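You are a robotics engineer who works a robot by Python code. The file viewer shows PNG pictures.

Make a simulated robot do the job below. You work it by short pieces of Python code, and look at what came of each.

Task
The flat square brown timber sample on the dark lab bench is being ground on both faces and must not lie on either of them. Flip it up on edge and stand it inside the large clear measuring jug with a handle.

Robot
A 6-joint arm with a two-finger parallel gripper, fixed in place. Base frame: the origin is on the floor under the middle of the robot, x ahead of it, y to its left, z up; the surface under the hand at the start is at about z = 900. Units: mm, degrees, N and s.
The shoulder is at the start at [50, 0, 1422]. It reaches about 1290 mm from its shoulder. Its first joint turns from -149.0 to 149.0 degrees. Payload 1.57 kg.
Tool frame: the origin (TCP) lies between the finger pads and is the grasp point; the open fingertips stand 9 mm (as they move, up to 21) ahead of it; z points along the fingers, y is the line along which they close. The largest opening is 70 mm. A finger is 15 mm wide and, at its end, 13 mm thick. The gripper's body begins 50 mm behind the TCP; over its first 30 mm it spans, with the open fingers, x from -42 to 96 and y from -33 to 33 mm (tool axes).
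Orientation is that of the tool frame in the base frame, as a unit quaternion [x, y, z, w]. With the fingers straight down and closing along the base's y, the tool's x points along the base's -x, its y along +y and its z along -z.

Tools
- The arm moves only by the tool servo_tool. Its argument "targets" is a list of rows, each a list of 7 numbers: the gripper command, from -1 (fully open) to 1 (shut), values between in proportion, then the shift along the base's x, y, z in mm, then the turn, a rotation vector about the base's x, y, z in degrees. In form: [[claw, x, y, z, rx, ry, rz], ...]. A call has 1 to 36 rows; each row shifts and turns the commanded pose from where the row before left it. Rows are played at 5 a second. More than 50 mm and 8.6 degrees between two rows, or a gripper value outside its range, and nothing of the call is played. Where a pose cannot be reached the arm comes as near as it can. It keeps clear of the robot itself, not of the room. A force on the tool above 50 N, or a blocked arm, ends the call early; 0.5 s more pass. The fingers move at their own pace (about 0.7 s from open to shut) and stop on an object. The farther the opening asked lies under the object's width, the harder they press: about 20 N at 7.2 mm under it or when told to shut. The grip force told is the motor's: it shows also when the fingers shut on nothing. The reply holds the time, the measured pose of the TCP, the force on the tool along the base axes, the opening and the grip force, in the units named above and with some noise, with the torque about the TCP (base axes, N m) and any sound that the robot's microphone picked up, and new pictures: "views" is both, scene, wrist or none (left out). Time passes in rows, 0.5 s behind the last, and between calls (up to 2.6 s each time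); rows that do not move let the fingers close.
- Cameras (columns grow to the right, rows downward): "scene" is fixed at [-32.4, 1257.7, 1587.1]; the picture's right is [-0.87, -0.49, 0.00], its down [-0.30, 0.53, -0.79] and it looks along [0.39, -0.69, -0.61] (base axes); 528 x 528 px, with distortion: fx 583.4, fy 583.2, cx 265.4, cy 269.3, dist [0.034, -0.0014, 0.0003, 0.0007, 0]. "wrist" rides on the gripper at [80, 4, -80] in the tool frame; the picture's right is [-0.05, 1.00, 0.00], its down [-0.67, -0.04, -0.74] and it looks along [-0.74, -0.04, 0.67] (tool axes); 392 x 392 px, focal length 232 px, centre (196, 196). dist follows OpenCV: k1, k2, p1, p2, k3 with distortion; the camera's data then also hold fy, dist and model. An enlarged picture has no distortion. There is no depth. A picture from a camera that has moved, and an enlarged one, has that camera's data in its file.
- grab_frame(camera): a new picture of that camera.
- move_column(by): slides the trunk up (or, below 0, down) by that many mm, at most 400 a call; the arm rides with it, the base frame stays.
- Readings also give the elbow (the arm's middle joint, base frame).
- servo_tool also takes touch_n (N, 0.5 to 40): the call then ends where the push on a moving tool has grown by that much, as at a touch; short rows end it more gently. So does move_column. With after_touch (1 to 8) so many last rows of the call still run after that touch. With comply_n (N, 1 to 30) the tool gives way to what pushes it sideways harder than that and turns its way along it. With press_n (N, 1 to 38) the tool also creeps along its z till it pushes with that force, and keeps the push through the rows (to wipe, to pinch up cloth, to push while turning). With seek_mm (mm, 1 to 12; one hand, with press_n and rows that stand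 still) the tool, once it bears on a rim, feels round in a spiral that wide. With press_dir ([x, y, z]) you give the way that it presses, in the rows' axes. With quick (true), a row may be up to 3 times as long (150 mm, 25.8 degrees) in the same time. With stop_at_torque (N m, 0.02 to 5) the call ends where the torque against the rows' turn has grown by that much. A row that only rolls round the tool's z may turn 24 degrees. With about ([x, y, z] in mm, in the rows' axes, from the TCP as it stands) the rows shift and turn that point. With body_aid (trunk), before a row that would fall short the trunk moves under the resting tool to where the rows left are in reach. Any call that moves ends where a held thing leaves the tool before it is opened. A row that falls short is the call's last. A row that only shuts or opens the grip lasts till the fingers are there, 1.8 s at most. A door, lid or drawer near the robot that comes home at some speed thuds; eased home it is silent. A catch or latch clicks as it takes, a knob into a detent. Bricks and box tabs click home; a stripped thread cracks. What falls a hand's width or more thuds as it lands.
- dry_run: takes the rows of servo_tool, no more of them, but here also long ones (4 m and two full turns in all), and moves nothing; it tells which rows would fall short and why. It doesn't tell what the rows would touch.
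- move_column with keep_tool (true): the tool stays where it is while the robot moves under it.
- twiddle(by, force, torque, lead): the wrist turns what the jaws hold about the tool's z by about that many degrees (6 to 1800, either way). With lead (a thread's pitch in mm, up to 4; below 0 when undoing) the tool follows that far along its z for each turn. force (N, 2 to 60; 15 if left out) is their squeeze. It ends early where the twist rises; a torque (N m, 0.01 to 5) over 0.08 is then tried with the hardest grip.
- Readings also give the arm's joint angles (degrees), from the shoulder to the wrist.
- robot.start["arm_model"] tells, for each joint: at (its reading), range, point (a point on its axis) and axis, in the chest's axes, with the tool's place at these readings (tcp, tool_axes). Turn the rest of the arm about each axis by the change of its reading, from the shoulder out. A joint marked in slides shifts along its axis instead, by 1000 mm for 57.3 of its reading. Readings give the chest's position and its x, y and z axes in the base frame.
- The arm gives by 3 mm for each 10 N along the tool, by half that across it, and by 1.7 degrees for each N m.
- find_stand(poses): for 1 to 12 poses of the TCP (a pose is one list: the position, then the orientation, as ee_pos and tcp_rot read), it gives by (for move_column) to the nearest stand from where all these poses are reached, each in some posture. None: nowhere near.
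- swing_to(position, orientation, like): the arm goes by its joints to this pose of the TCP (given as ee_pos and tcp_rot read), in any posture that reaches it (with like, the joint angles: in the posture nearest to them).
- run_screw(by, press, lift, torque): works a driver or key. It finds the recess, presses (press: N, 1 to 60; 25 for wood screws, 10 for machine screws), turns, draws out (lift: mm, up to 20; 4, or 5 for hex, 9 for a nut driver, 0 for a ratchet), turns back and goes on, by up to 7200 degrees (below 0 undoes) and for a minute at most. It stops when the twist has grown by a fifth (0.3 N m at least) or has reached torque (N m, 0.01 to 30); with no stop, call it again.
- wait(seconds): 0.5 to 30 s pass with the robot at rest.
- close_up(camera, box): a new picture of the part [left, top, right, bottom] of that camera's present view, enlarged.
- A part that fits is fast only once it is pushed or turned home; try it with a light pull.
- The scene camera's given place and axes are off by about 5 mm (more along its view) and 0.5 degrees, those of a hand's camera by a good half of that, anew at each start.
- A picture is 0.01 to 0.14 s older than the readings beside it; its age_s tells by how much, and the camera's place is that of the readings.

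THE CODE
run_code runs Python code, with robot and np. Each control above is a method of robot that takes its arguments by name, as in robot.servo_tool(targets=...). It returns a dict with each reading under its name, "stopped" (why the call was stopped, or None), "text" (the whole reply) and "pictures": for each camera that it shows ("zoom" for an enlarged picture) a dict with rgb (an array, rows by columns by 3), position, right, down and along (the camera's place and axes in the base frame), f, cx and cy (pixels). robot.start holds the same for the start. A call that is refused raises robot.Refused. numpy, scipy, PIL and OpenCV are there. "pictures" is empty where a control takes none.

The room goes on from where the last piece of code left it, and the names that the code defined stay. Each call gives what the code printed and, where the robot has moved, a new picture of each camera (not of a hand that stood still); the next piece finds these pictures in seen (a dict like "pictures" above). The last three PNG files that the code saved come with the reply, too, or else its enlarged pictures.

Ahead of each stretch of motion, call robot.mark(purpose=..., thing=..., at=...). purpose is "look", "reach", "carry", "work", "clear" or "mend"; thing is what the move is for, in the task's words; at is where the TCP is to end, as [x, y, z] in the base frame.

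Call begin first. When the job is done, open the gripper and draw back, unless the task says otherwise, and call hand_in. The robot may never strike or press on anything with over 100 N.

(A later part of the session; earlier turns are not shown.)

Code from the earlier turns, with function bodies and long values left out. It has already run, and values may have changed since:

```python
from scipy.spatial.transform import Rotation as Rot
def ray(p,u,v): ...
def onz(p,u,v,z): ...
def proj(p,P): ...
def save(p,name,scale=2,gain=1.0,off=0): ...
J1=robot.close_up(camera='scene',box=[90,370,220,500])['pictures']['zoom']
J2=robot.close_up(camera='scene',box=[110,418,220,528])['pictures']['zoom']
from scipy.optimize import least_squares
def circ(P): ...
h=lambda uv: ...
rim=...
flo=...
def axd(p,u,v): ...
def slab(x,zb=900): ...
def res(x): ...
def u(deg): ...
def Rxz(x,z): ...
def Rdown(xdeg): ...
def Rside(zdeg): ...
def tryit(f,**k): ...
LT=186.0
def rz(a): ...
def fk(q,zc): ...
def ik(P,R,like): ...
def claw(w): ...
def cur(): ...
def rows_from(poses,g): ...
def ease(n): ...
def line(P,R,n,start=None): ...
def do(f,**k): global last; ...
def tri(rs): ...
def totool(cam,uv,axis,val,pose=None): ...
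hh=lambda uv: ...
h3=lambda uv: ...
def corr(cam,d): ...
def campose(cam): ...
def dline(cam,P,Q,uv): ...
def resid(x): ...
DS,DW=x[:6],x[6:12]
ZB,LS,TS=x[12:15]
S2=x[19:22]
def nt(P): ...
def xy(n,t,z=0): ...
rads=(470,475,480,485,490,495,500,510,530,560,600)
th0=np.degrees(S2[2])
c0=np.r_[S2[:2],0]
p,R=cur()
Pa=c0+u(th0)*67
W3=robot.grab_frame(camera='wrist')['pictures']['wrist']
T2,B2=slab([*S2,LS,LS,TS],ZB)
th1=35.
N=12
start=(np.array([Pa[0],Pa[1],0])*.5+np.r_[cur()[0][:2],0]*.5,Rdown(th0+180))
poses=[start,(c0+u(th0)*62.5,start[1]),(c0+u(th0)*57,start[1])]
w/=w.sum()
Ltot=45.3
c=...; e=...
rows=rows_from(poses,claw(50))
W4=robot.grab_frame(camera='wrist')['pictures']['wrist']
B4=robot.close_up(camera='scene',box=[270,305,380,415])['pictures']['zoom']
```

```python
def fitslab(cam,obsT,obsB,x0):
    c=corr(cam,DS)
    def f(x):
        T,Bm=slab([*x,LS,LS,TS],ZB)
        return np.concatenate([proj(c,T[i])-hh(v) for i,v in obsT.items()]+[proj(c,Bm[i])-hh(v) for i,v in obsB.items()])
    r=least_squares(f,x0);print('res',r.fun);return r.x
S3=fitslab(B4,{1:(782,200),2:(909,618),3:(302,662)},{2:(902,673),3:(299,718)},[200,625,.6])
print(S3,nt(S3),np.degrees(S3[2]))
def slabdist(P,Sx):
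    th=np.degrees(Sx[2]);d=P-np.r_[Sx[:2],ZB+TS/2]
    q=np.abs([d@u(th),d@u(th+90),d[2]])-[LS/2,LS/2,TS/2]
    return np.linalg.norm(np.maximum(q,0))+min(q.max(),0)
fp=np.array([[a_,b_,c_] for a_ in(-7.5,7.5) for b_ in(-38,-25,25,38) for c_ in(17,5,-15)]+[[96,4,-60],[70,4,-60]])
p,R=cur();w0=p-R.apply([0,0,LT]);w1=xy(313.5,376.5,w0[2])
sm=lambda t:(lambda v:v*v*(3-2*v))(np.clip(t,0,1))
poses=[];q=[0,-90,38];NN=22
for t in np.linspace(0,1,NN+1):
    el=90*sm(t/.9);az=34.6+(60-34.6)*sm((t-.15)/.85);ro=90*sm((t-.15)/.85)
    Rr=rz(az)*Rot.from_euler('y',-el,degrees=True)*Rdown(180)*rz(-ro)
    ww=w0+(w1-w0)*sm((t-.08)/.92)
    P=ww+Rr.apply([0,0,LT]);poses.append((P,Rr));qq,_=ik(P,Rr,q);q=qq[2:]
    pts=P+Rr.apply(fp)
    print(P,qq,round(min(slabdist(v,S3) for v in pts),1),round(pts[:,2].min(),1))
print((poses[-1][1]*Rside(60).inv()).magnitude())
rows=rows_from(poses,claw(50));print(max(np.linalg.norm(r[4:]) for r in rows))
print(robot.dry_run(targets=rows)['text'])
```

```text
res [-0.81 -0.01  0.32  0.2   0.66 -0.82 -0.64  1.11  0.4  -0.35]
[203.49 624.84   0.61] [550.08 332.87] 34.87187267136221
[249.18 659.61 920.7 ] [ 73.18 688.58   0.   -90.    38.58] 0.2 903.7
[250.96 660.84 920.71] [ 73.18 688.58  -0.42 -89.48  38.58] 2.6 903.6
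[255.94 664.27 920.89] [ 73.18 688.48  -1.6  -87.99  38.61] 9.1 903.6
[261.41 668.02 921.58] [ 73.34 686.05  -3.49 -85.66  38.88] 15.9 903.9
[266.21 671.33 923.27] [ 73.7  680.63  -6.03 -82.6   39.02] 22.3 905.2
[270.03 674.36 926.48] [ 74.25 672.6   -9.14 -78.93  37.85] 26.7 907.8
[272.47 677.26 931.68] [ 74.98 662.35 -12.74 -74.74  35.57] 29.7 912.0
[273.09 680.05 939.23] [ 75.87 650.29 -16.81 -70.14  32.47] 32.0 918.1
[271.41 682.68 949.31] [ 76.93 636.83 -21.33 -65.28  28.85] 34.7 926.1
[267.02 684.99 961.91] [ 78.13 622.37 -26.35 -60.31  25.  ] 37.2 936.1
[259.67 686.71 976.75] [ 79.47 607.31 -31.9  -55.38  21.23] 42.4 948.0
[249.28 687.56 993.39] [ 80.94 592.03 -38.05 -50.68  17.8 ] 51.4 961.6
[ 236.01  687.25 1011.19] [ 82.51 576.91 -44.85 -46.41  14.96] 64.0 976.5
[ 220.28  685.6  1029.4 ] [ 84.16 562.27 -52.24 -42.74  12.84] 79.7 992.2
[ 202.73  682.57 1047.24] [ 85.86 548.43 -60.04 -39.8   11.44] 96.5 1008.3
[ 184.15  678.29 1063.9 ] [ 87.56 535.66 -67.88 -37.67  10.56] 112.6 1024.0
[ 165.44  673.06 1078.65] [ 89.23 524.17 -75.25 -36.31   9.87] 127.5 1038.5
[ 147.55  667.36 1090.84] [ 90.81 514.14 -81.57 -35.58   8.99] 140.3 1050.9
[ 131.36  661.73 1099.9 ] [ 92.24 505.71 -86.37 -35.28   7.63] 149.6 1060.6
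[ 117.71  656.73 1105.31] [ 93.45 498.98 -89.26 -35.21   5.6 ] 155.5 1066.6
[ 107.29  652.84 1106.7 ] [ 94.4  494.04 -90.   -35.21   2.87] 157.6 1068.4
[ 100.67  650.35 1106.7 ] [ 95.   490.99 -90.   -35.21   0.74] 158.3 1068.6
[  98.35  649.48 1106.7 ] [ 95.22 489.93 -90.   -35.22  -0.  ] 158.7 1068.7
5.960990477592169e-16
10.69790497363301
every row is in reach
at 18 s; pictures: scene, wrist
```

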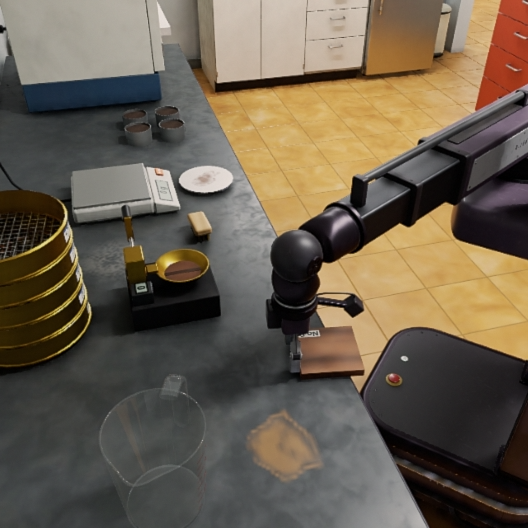

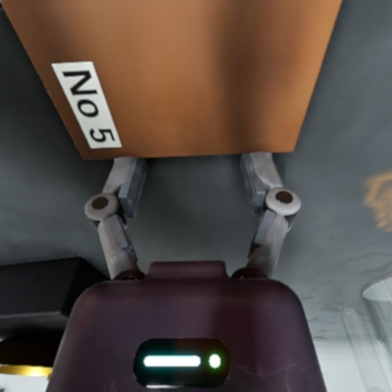

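```python
poses=[];NN=29
for t in np.linspace(0,1,NN+1):
    el=90*sm(t/.9);az=34.6+(60-34.6)*sm((t-.15)/.85);ro=90*sm((t-.15)/.85)
    Rr=rz(az)*Rot.from_euler('y',-el,degrees=True)*Rdown(180)*rz(-ro)
    ww=w0+(w1-w0)*sm((t-.08)/.92);poses.append((ww+Rr.apply([0,0,LT]),Rr))
rows=rows_from(poses,claw(50));print(max(np.linalg.norm(r[4:]) for r in rows))
robot.mark(purpose='reach',thing='timber sample',at=[165.4,598.3,906.2])
r=do(robot.servo_tool,targets=rows)
p,R=cur()
if r['stopped'] is None and np.linalg.norm(p-poses[-1][0])<5:
    do(robot.move_column,by=-135)
W5=robot.grab_frame(camera='wrist')['pictures']['wrist'];save(W5,'w5.png',3)
B5=robot.close_up(camera='scene',box=[280,290,420,430])['pictures']['zoom'];save(B5,'b5.png',2,1.3)
T3,B3=slab([*S3,LS,LS,TS],ZB);print([proj(corr(W5,DW),P)*3 for P in T3+B3]);print([proj(corr(B5,DS),P)*2 for P in T3])
```

```text
8.129527618901507
t: 23.9
ee_pos: [98.6, 648.2, 1105.6]
tcp_rot: [0.684, -0.181, 0.184, -0.682]
contact_force: [-0.5, 0.7, 0.1]
torque: [-0.01, 0.0, -0.01]
grip_width: 49.8
grasp_force: 0.1
joint angles: [-95.2, 0.0, 0.3, 0.3, -89.8, -35.1, -0.5]
elbow: [15.1, 383.2, 1106.2]
joints allow a turn about the tool's z of: [170.0, -170.0]
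trunk travel left (down, up): [-602.0, 368.0]
chest position: [0.0, 0.5, 1106.7]
chest axes: [[1.0, 0.0, 0.0002], [0.0, 1.0, 0.0], [-0.0002, 0.0, 1.0]]

t: 25.8
ee_pos: [97.4, 648.7, 970.8]
tcp_rot: [0.684, -0.181, 0.184, -0.683]
contact_force: [0.3, 0.2, -0.6]
torque: [0.01, -0.01, 0.02]
grip_width: 49.8
grasp_force: 0.0
joint angles: [-95.2, 0.0, 0.3, 0.3, -90.0, -35.1, -0.3]
elbow: [16.3, 388.8, 971.0]
trunk travel left (down, up): [-467.0, 503.0]
chest position: [-0.5, 0.0, 970.5]
chest axes: [[1.0, 0.0, 0.0003], [0.0, 1.0, -0.0002], [-0.0003, 0.0002, 1.0]]

[array([ 2240.97, -5003.41]), array([-3715.2 ,  6450.75]), array([1018.37,  265.93]), array([ 900.  , -226.92]), array([ 2740.76, -5119.59]), array([-4632.89,  6230.83]), array([1128.6 ,  261.39]), array([ 982.56, -231.91])]
[array([ 98.61, 298.1 ]), array([538.06, 270.34]), array([639.68, 599.31]), array([162.98, 632.31])]
at 26 s; pictures: scene, wrist, w5.png, b5.png
```

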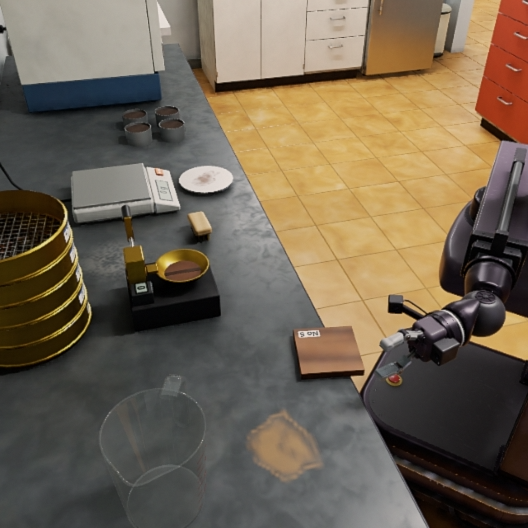

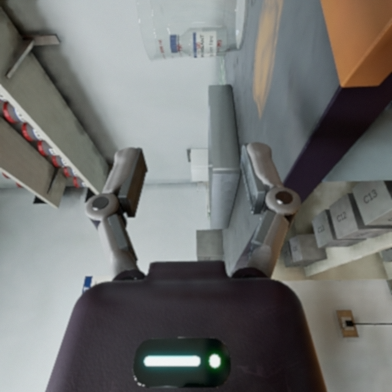

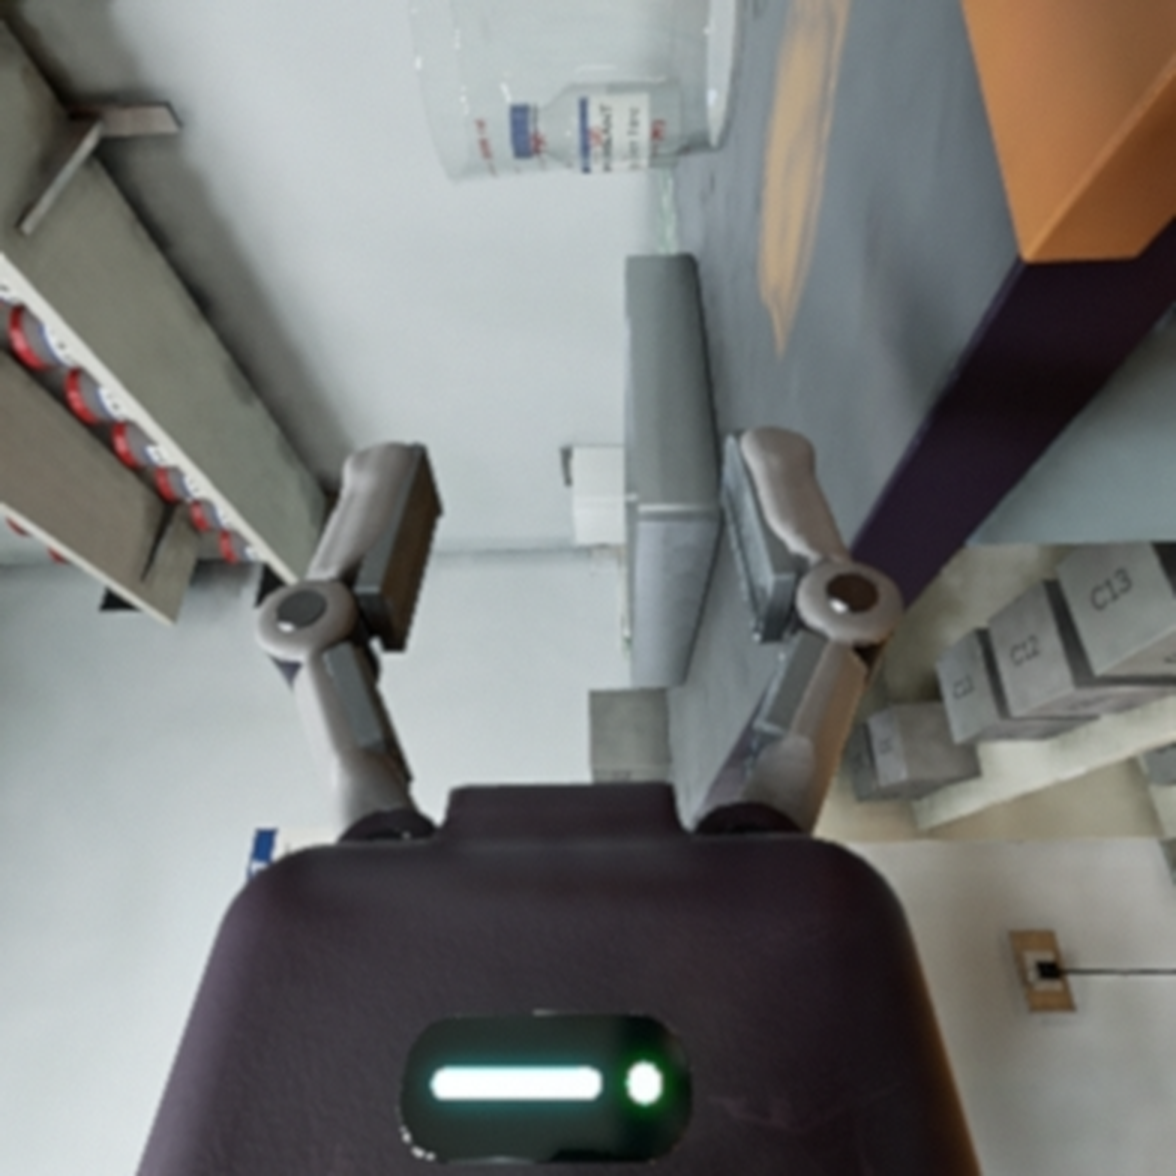

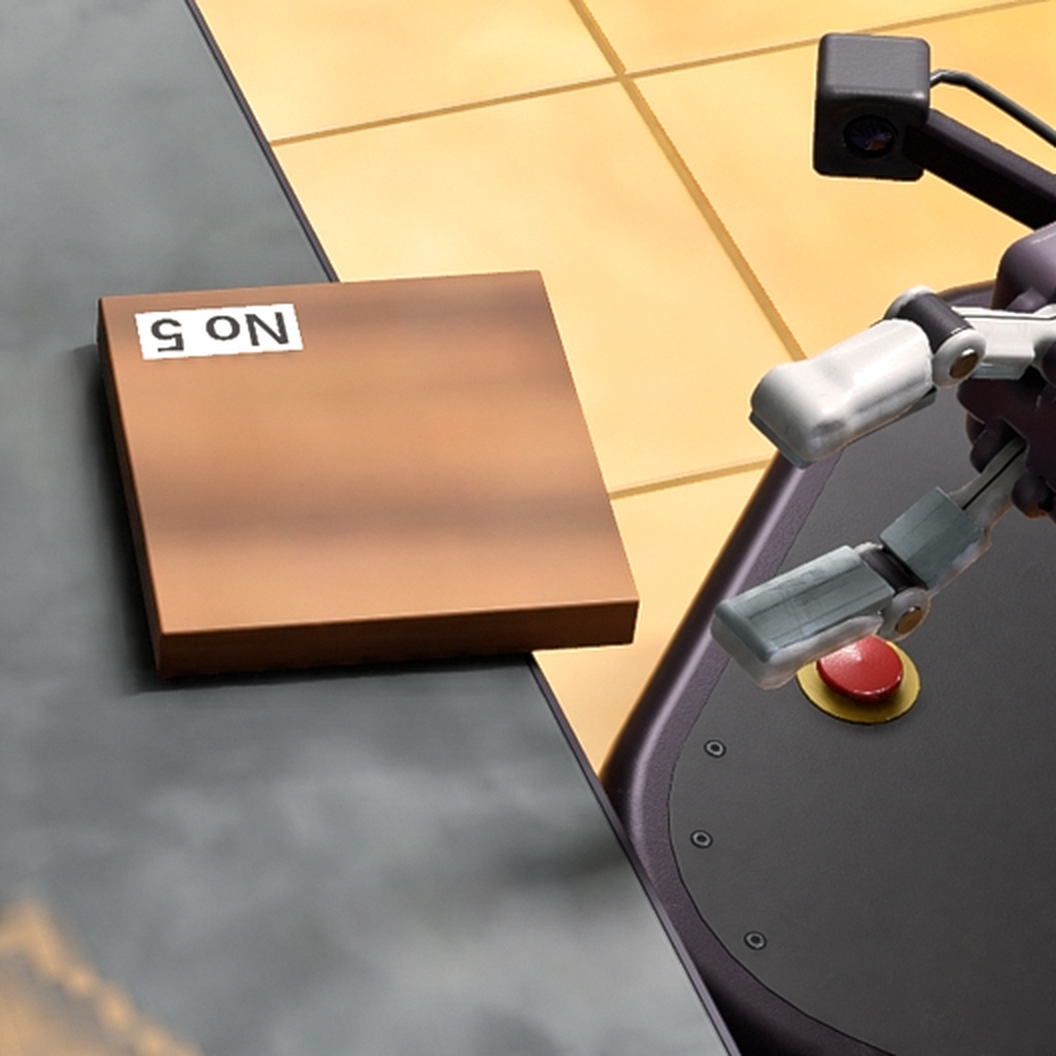

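```python
pose5=cur()
W5j=robot.close_up(camera='wrist',box=[125,0,255,130])['pictures']['zoom'];save(W5j,'w5j.png',3,1.8,80)
do(robot.move_column,by=-64.8)
pose6=cur()
W6=robot.grab_frame(camera='wrist')['pictures']['wrist'];save(W6,'w6.png',3)
print([proj(corr(W6,DW),P)*3 for P in (T3[2],B3[2])])
B6=robot.close_up(camera='scene',box=[280,290,420,430])['pictures']['zoom'];save(B6,'b6.png',2,1.3)
```

```text
t: 27.1
ee_pos: [99.4, 647.6, 906.5]
tcp_rot: [0.684, -0.181, 0.184, -0.683]
contact_force: [-0.2, 0.1, 0.6]
torque: [-0.02, -0.03, 0.01]
grip_width: 49.8
grasp_force: 0.1
joint angles: [-95.2, 0.0, 0.3, 0.3, -89.9, -35.1, -0.3]
elbow: [15.8, 386.2, 906.3]
trunk travel left (down, up): [-402.0, 568.0]
chest position: [0.4, -0.9, 907.8]
chest axes: [[1.0, 0.0, 0.0002], [0.0, 1.0, 0.0], [-0.0002, 0.0, 1.0]]

[array([510.68, 287.36]), array([616.95, 283.07])]
at 27 s; pictures: scene, wrist, w5j.png, w6.png, b6.png
```

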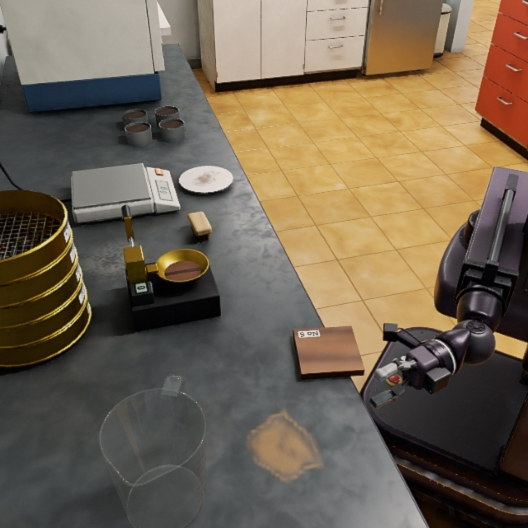

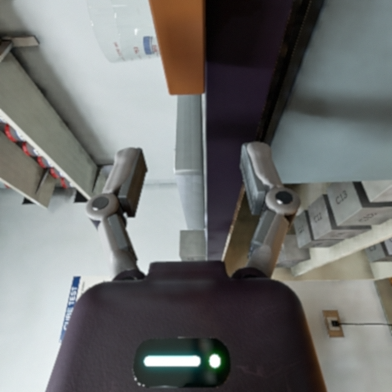

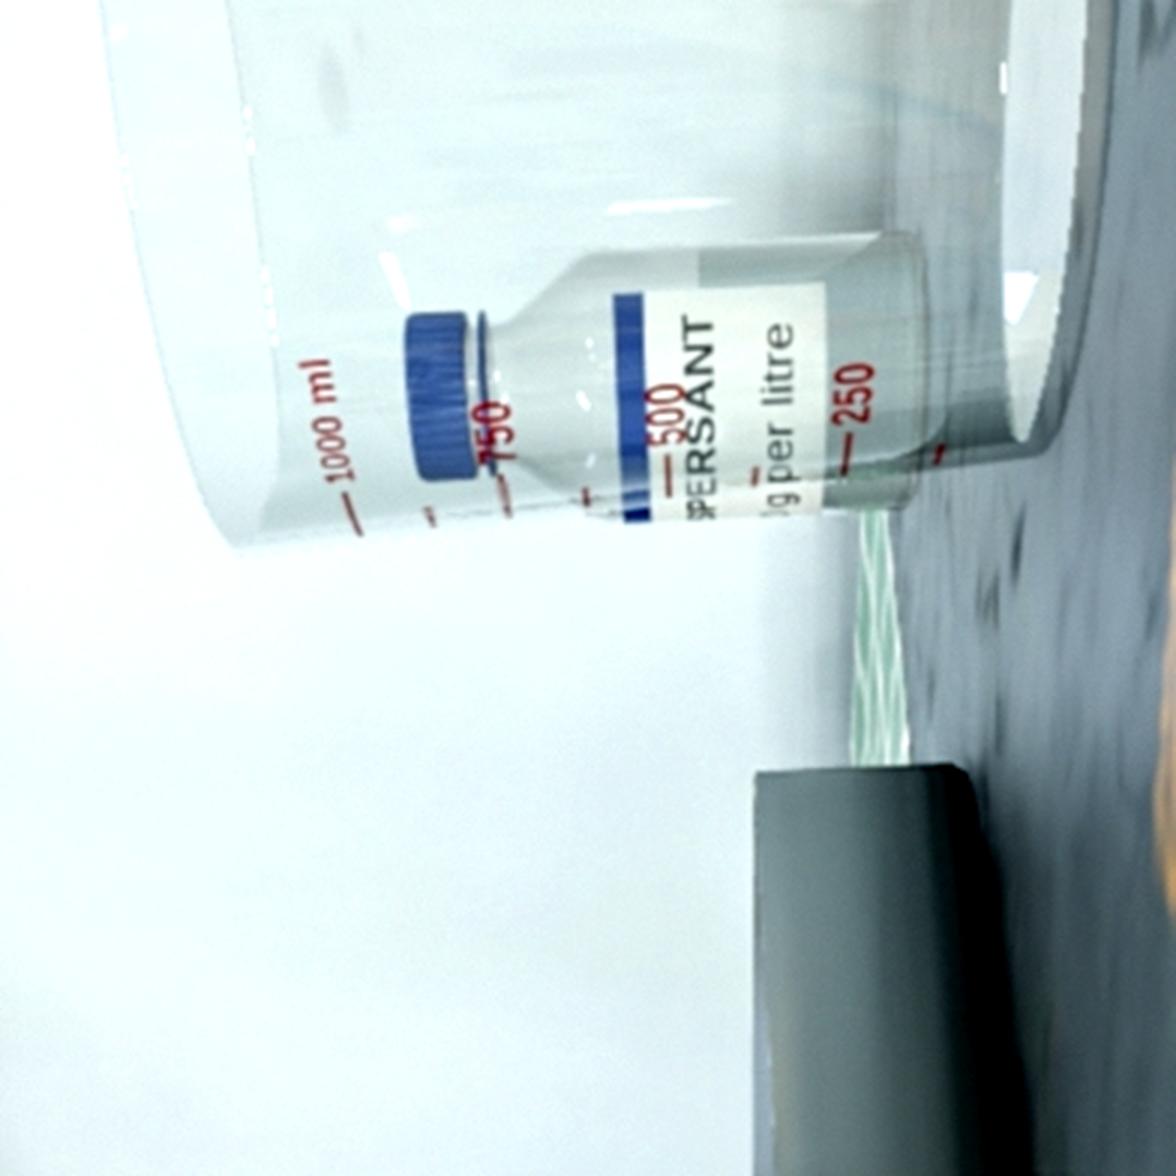

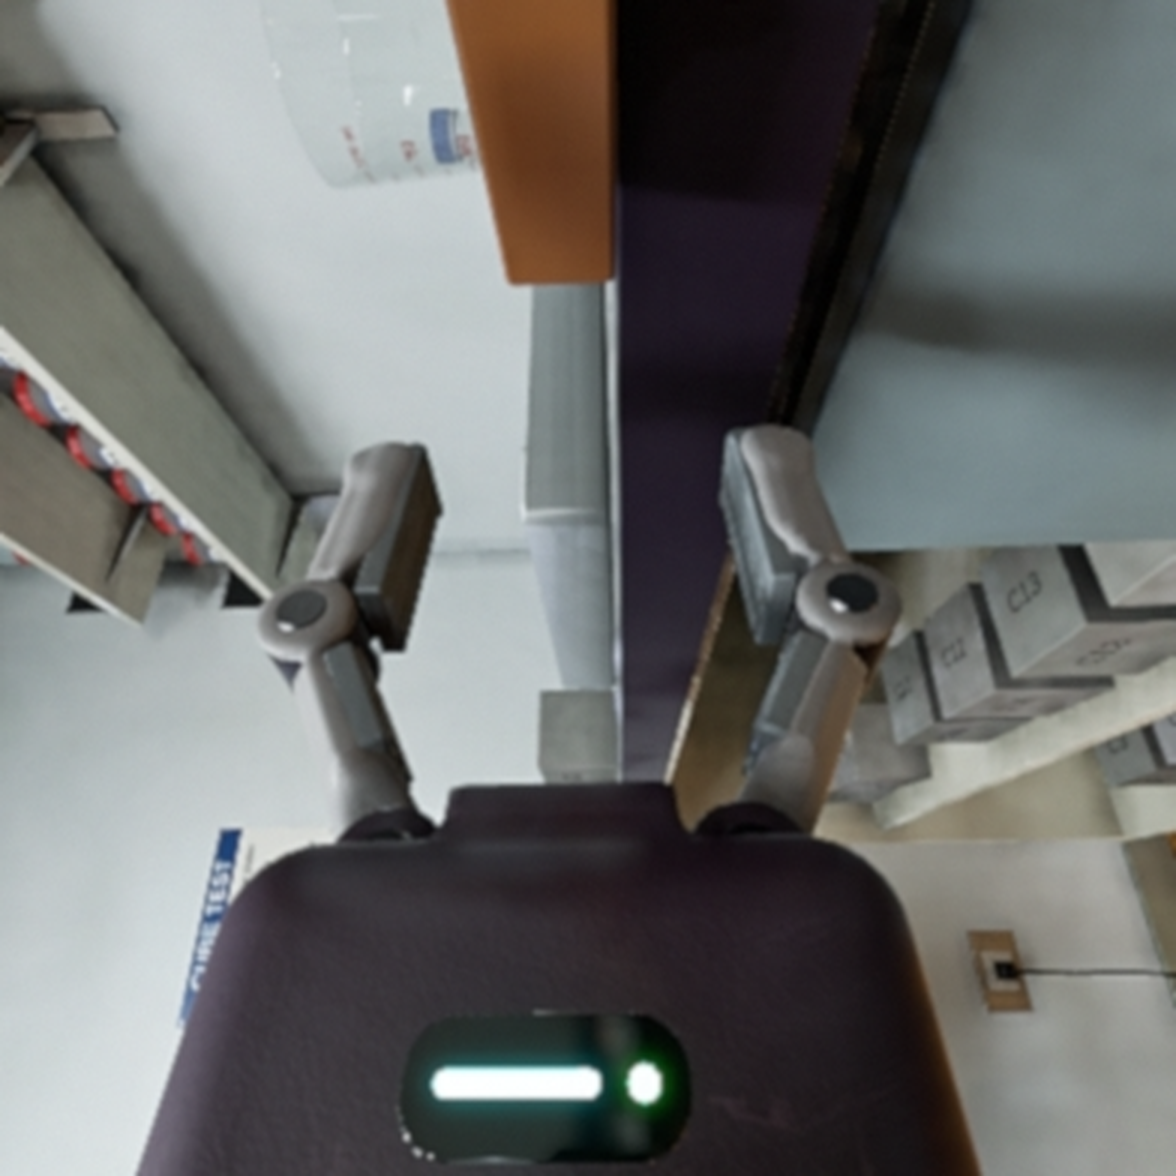

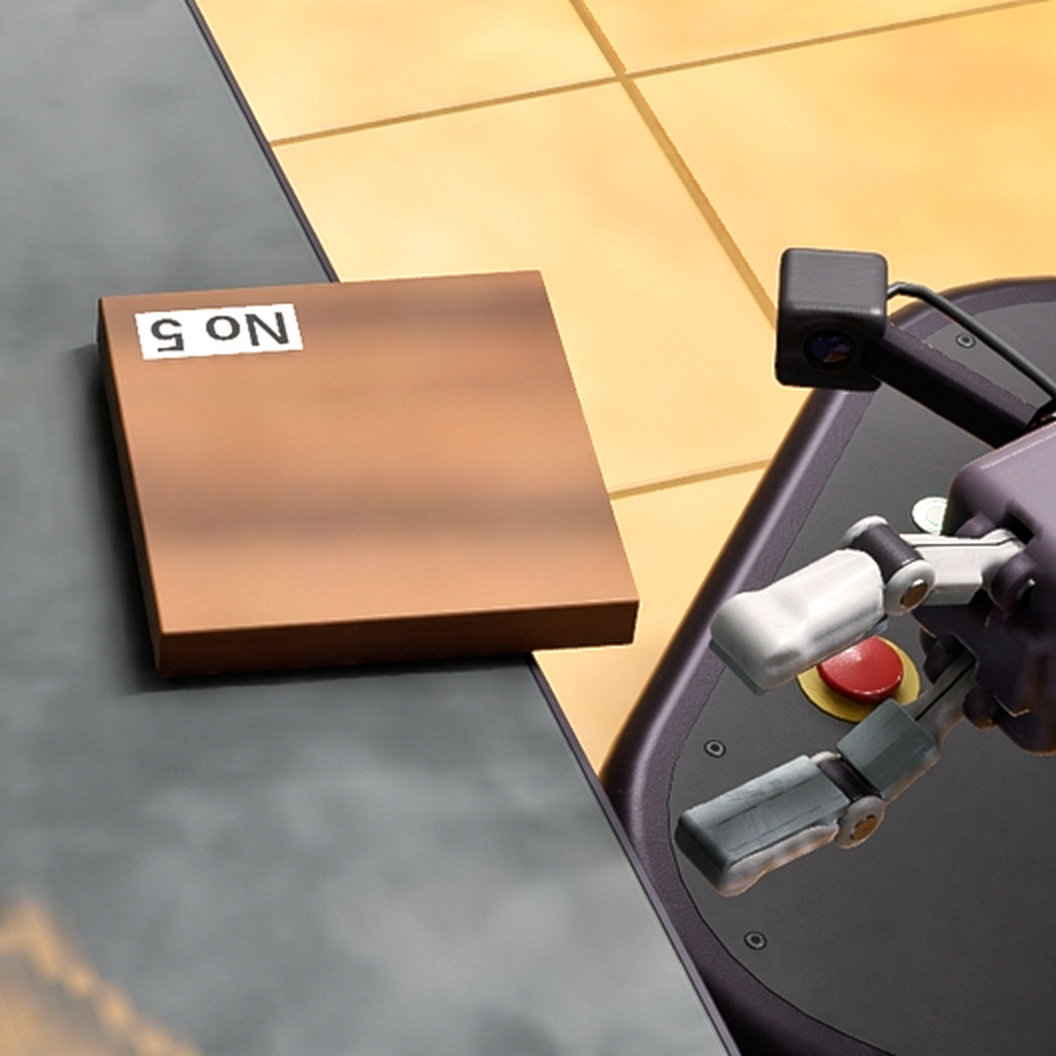

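```python
thg=np.degrees(S3[2]);p,R=cur()
Pg=np.r_[S3[:2],p[2]]-u(thg)*(LS/2-2.5)
ps=np.array([98.4,648.4,p[2]])
wa=ps-R.apply([0,0,LT]);wb=Pg-u(thg)*LT;wb[2]=wa[2]
rv=(Rside(thg)*R.inv()).as_rotvec()
poses=[]
for e in ease(9):
    Rr=Rot.from_rotvec(rv*e)*R;poses.append((wa+(wb-wa)*e+Rr.apply([0,0,LT]),Rr))
print([round(nt(P+Rr.apply([0,0,17]))[0],1) for P,Rr in poses],poses[-1][0])
rows=rows_from(poses,claw(50));d=robot.dry_run(targets=rows)['text'];print(d)
if 'every row' in d:
    robot.mark(purpose='reach',thing='timber sample',at=[float(v) for v in Pg])
    do(robot.servo_tool,targets=rows)
W7=robot.grab_frame(camera='wrist')['pictures']['wrist'];save(W7,'w7.png',3)
print([proj(corr(W7,DW),P)*3 for P in (T3[2],B3[2])])
B7=robot.close_up(camera='scene',box=[280,290,420,430])['pictures']['zoom'];save(B7,'b7.png',2,1.3)
```

```text
[np.float64(508.8), np.float64(509.9), np.float64(512.5), np.float64(515.6), np.float64(518.5), np.float64(520.5), np.float64(521.3), np.float64(521.3), np.float64(520.9), np.float64(520.6)] [164.98 598.   906.55]
every row is in reach
t: 29.1
ee_pos: [164.9, 598.1, 907.3]
tcp_rot: [0.626, -0.33, 0.328, -0.626]
contact_force: [0.1, -1.3, 0.5]
torque: [0.02, 0.0, 0.04]
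grip_width: 49.8
grasp_force: 0.1
joint angles: [-94.4, 0.0, 0.4, 0.4, -89.9, -59.8, 0.0]
elbow: [19.6, 392.9, 906.5]
joints allow a turn about the tool's z of: [170.0, -170.0]
trunk travel left (down, up): [-402.0, 568.0]
chest position: [0.4, -0.9, 907.9]
chest axes: [[1.0, 0.0, 0.0003], [0.0, 1.0, 0.0], [-0.0003, 0.0, 1.0]]

[array([561.72, 719.08]), array([626.39, 717.31])]
at 29 s; pictures: scene, wrist, w7.png, b7.png
```

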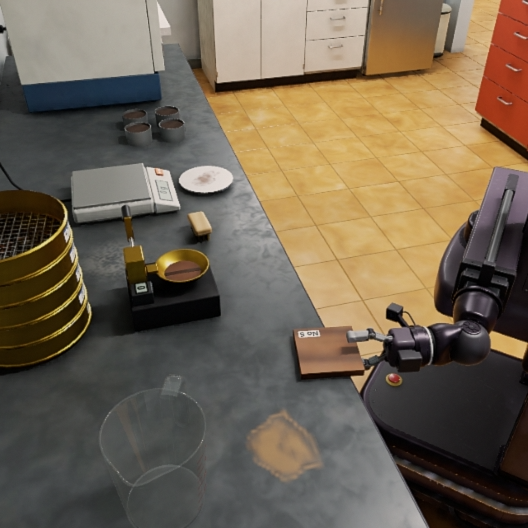

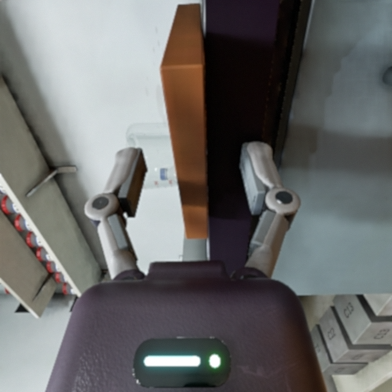

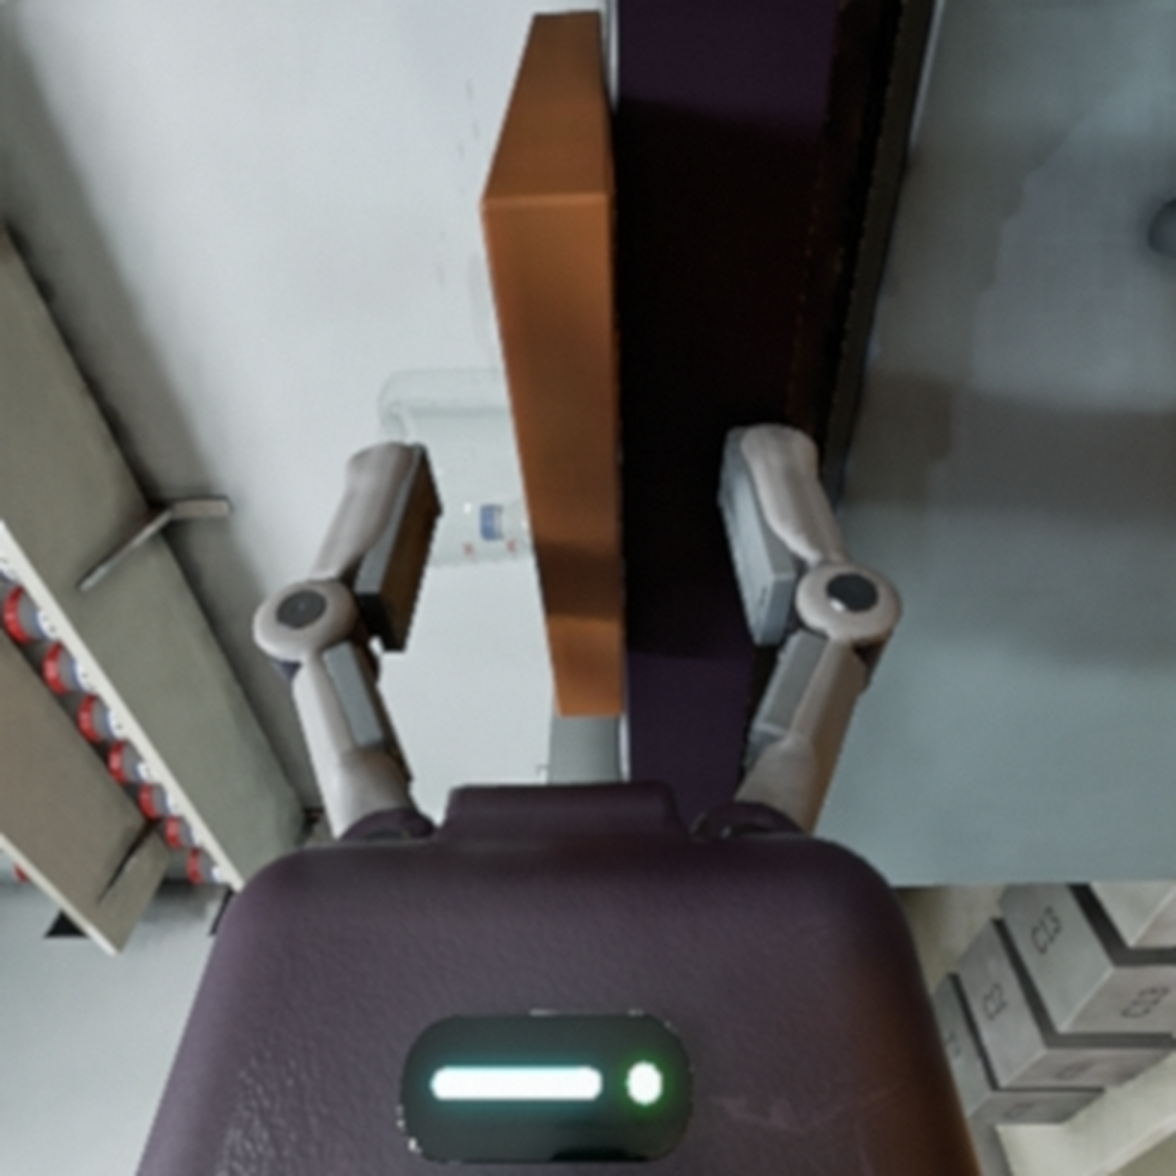

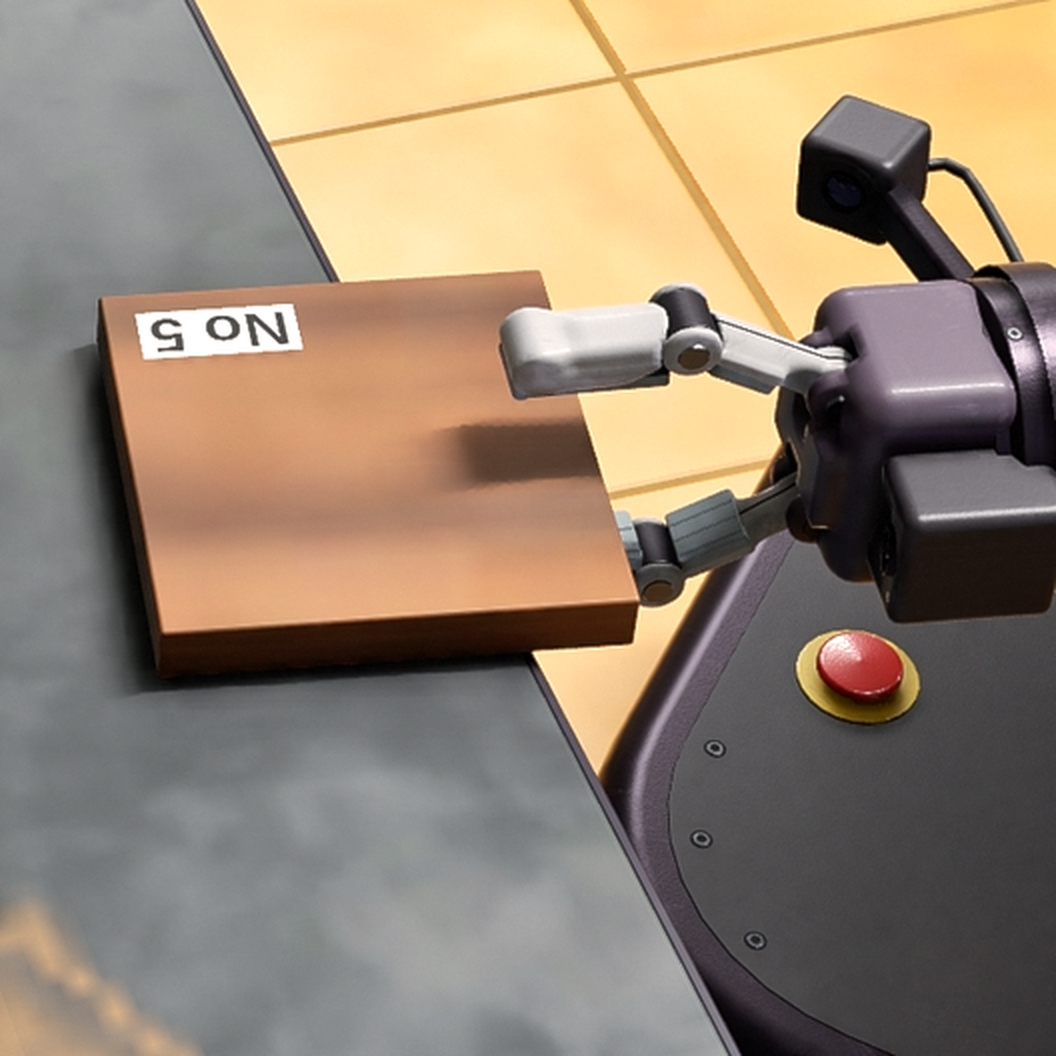

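```python
pose7=cur()
W7j=robot.close_up(camera='wrist',box=[110,110,200,200])['pictures']['zoom']
do(robot.servo_tool,targets=[[claw(34),0,0,0,0,0,0],[claw(20),0,0,0,0,0,0],[1,0,0,0,0,0,0],[1,0,0,0,0,0,0]])
W8=robot.grab_frame(camera='wrist')['pictures']['wrist'];save(W8,'w8.png',3)
B8=robot.close_up(camera='scene',box=[280,290,420,430])['pictures']['zoom'];save(B8,'b8.png',2,1.3)
```

```text
t: 30.8
ee_pos: [165.2, 597.7, 907.5]
tcp_rot: [-0.626, 0.329, -0.329, 0.626]
contact_force: [-1.1, -0.2, 2.0]
mean force: [-0.16, -0.19, 1.06]
torque: [-0.01, -0.04, 0.02]
grip_width: 14.0
grasp_force: 20.2
joint angles: [-94.4, 0.0, 0.4, 0.4, -89.9, -59.8, 0.0]
elbow: [19.6, 392.9, 906.5]
joints allow a turn about the tool's z of: [170.0, -170.0]
trunk travel left (down, up): [-402.0, 568.0]
chest position: [0.3, -1.0, 907.9]
chest axes: [[1.0, 0.0, 0.0003], [0.0, 1.0, 0.0001], [-0.0003, -0.0001, 1.0]]
at 31 s; pictures: scene, wrist, w8.png, b8.png
```

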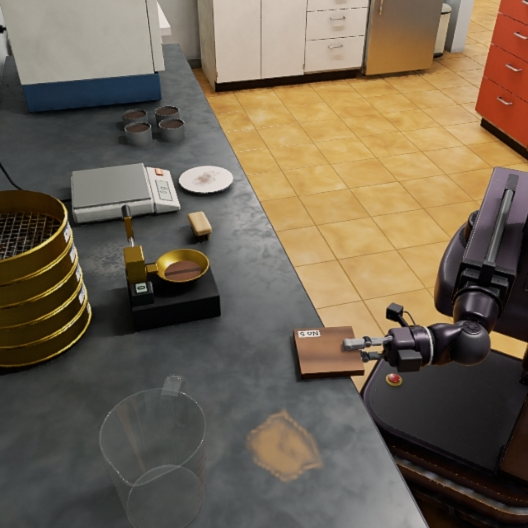

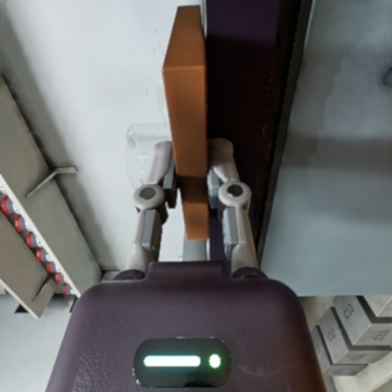

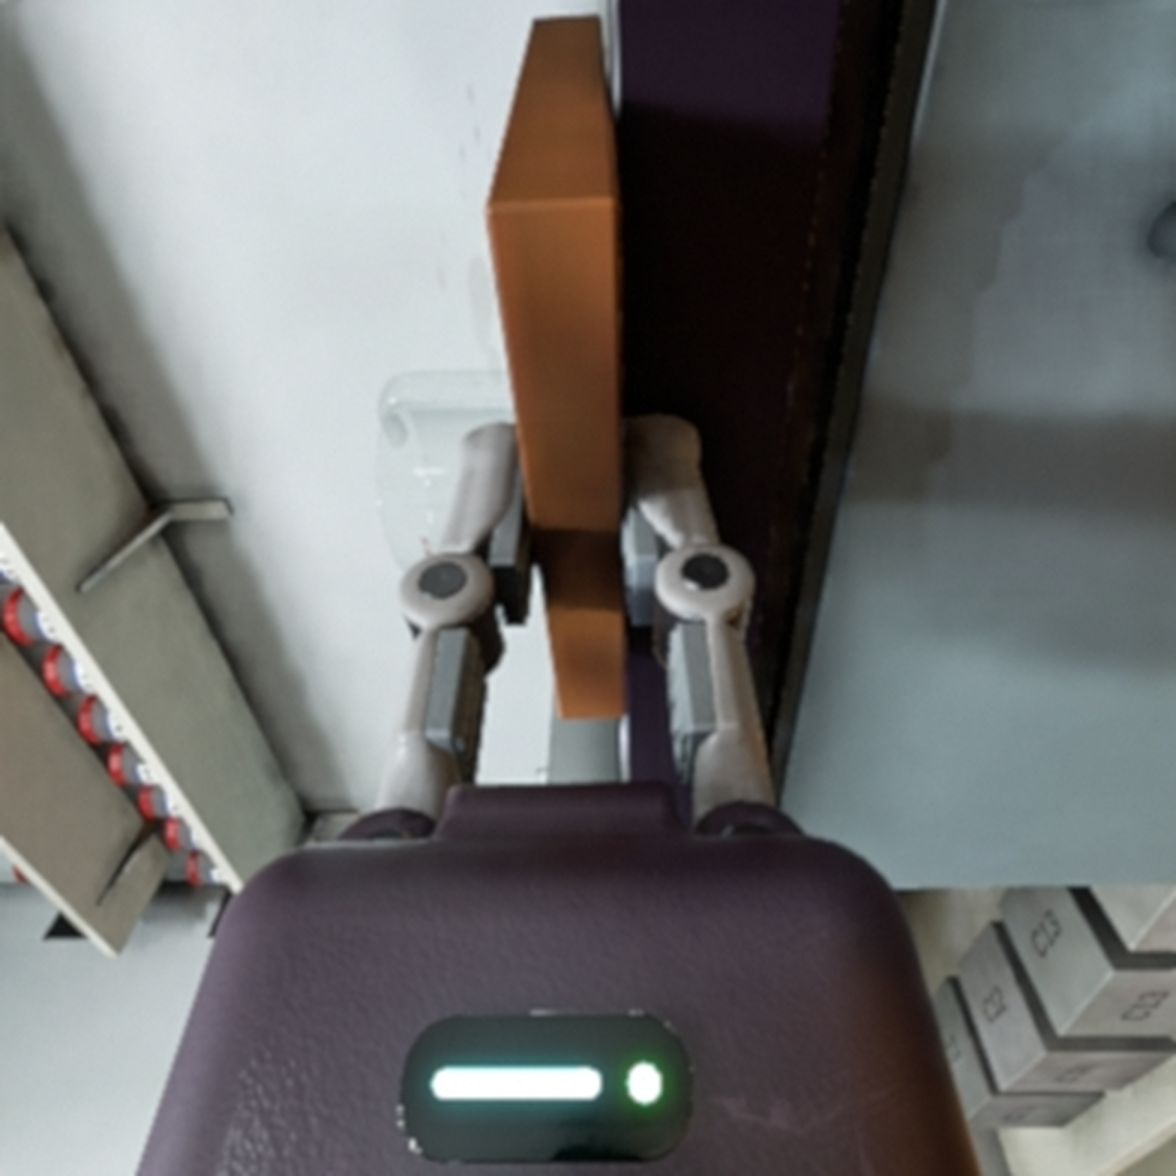

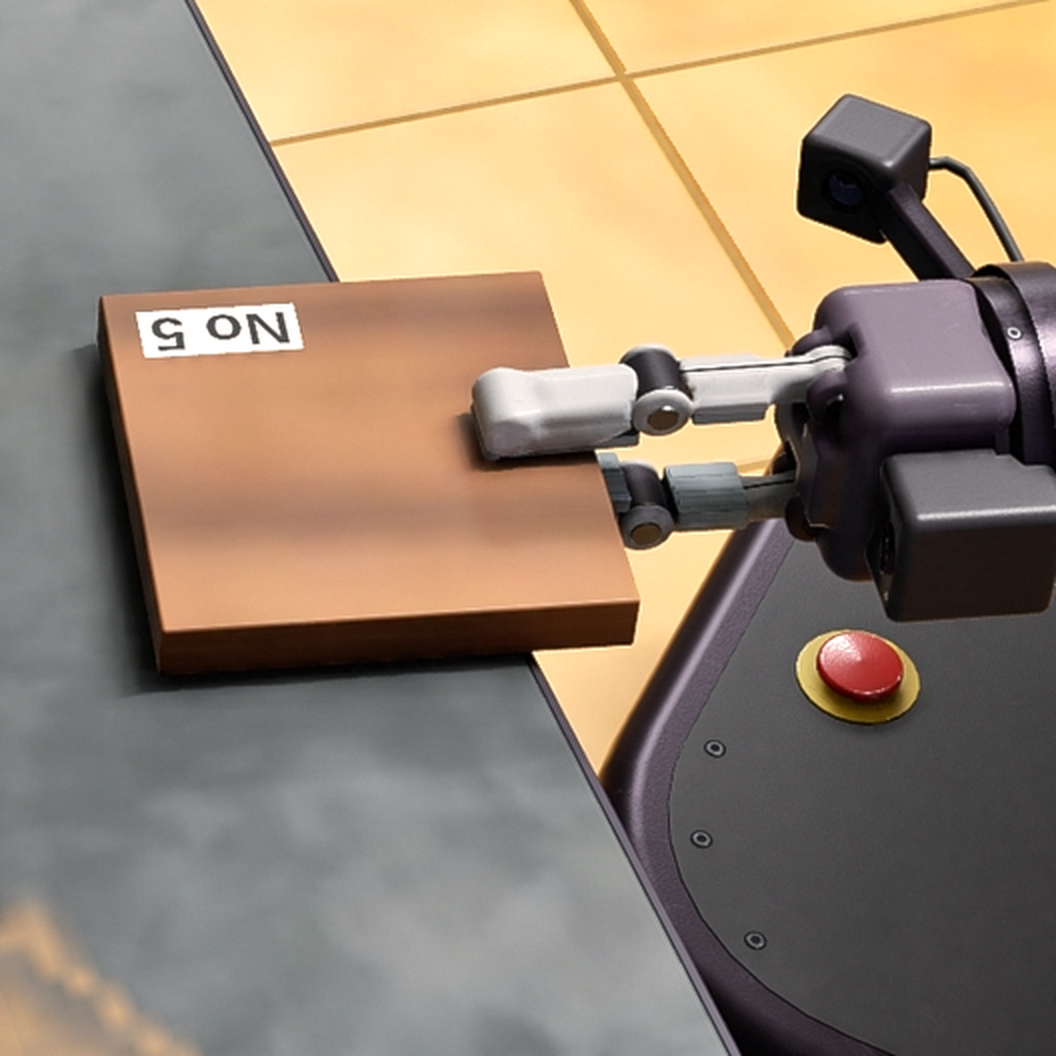

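```python
def jugres(x):
    cx,cy,zr,rr,rf=x
    return np.array([np.hypot(*(onz(corr(J1,DS),*hh(q),zr)[:2]-[cx,cy]))-rr for q in rim]+[np.hypot(*(onz(corr(J2,DS),*hh(q),ZB+4)[:2]-[cx,cy]))-rf for q in flo])
JG=least_squares(jugres,[280,958,1040,58,48]).x;print('jug',JG)
robot.mark(purpose='carry',thing='timber sample',at=[float(JG[0]),float(JG[1]),1020])
do(robot.move_column,by=70)
W9=robot.grab_frame(camera='wrist')['pictures']['wrist'];save(W9,'w9.png',3)
```

```text
jug [ 275.31  959.36 1043.83   58.13   47.59]
t: 32.1
ee_pos: [165.4, 598.9, 976.6]
tcp_rot: [0.627, -0.329, 0.328, -0.625]
contact_force: [-1.0, 0.5, -0.5]
torque: [0.0, 0.05, 0.01]
grip_width: 14.0
grasp_force: 20.4
joint angles: [-94.4, 0.0, 0.4, 0.4, -89.8, -59.8, -0.1]
elbow: [20.3, 391.4, 979.6]
trunk travel left (down, up): [-472.0, 498.0]
chest position: [-0.7, -0.2, 978.1]
chest axes: [[1.0, 0.0, 0.0002], [0.0, 1.0, -0.0001], [-0.0002, 0.0001, 1.0]]
at 32 s; pictures: scene, wrist, w9.png
```

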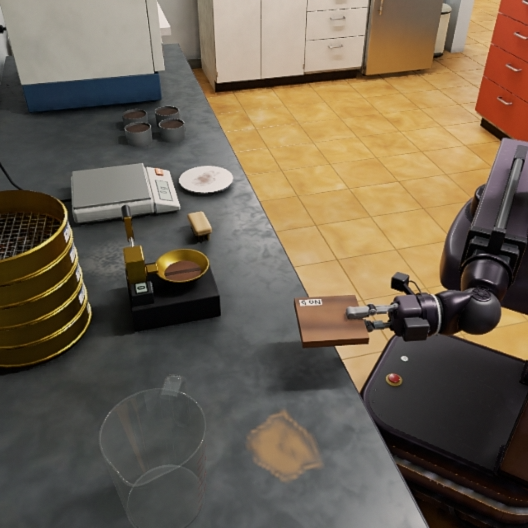

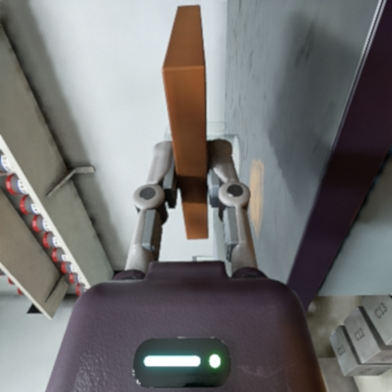

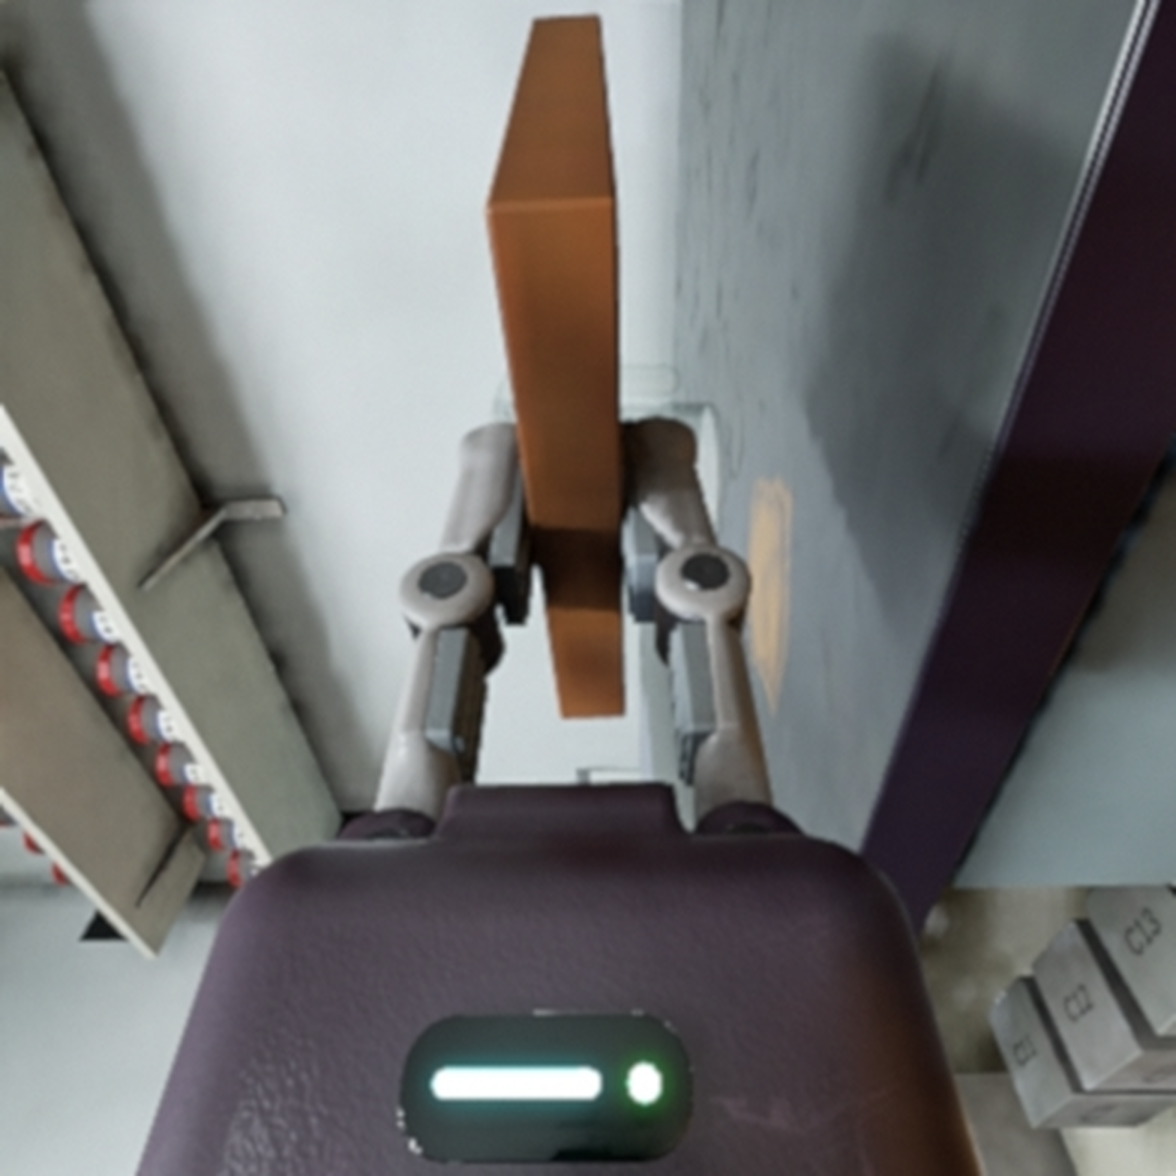

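```python
Pb,e_=tri([ray(corr(W7,DW),*h3((82,587))),ray(corr(W9,DW),*h3((143,587))),ray(corr(W5,DW),*h3((25,230)))]);print('bracket tip',Pb,e_,nt(Pb))
print('shelf front',[nt(onz(corr(W7,DW),*h3(q),Pb[2])) for q in [(0,525),(243,888)]],'jug',nt(JG))
def carry(p,R,NN=30):
    wa=p-R.apply([0,0,LT]);wb=np.array([JG[0],JG[1],wa[2]]);out=[]
    dR=(Rside(thg).inv()*R).as_rotvec()
    for t in np.linspace(0,1,NN+1):
        e=sm(t/.9)
        Rr=rz((226-(thg+270))*e)*Rside(thg)*Rot.from_euler('x',-90*e,degrees=True)*Rot.from_rotvec(dR*(1-e))
        out.append((wa+(wb-wa)*sm(t)+Rr.apply([0,0,LT]),Rr))
    return out
poses=carry(*cur());q=[-90,-60,0]
for P,Rr in poses[::3]:
    qq,_=ik(P,Rr,q);q=qq[2:];print(P+[0,0,380],(P+Rr.apply([0,0,97]))+[0,0,380],qq)
rows=rows_from(poses,1);print(max(np.linalg.norm(r[4:]) for r in rows),max(np.linalg.norm(r[1:4]) for r in rows))
print(robot.dry_run(targets=rows)['text'])
```

```text
bracket tip [ 260.94 1248.32 1496.98] [2.2, 1.3, 2.9] [1031.57  733.12]
shelf front [array([985.22, 619.65]), array([ 987.86, 1297.36])] jug [837.4  518.63]
[ 165.4  598.9 1356.6] [ 245.22  654.01 1356.29] [ 94.36 494.15 -89.79 -59.74  -0.11]
[ 177.31  604.47 1346.61] [ 259.5   655.69 1341.09] [ 93.42 506.67 -86.29 -61.54  -1.79]
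[ 205.27  617.85 1320.05] [ 291.63  657.56 1300.69] [ 91.08 541.3  -77.46 -66.89  -5.04]
[ 234.53  635.82 1283.12] [ 320.78  657.68 1244.49] [ 88.14 593.72 -65.69 -75.28  -6.63]
[ 252.13  661.92 1243.61] [ 328.9   664.33 1184.37] [ 85.21 659.1  -52.18 -84.79  -4.15]
[ 254.75  704.16 1209.54] [ 312.6   692.62 1132.54] [ 82.63 731.84 -37.39 -92.37   2.97]
[ 250.07  765.7  1186.34] [ 285.17  750.28 1097.24] [ 80.51 805.8  -22.65 -95.58  12.96]
[ 248.74  838.12 1174.82] [ 264.51  827.4  1079.71] [ 78.88 874.58 -10.45 -94.42  22.53]
[ 255.45  904.26 1171.46] [ 259.36  900.81 1074.6 ] [ 77.73 931.67  -2.69 -91.5   28.99]
[ 267.95  946.31 1171.19] [ 267.95  946.31 1074.19] [ 77.02 970.61  -0.   -90.    31.02]
[ 275.31  959.36 1171.19] [ 275.31  959.36 1074.19] [ 76.77 985.    -0.   -90.    30.77]
6.630416569573823 24.66206889267808
every row is in reach
at 32 s; pictures: scene, wrist
```

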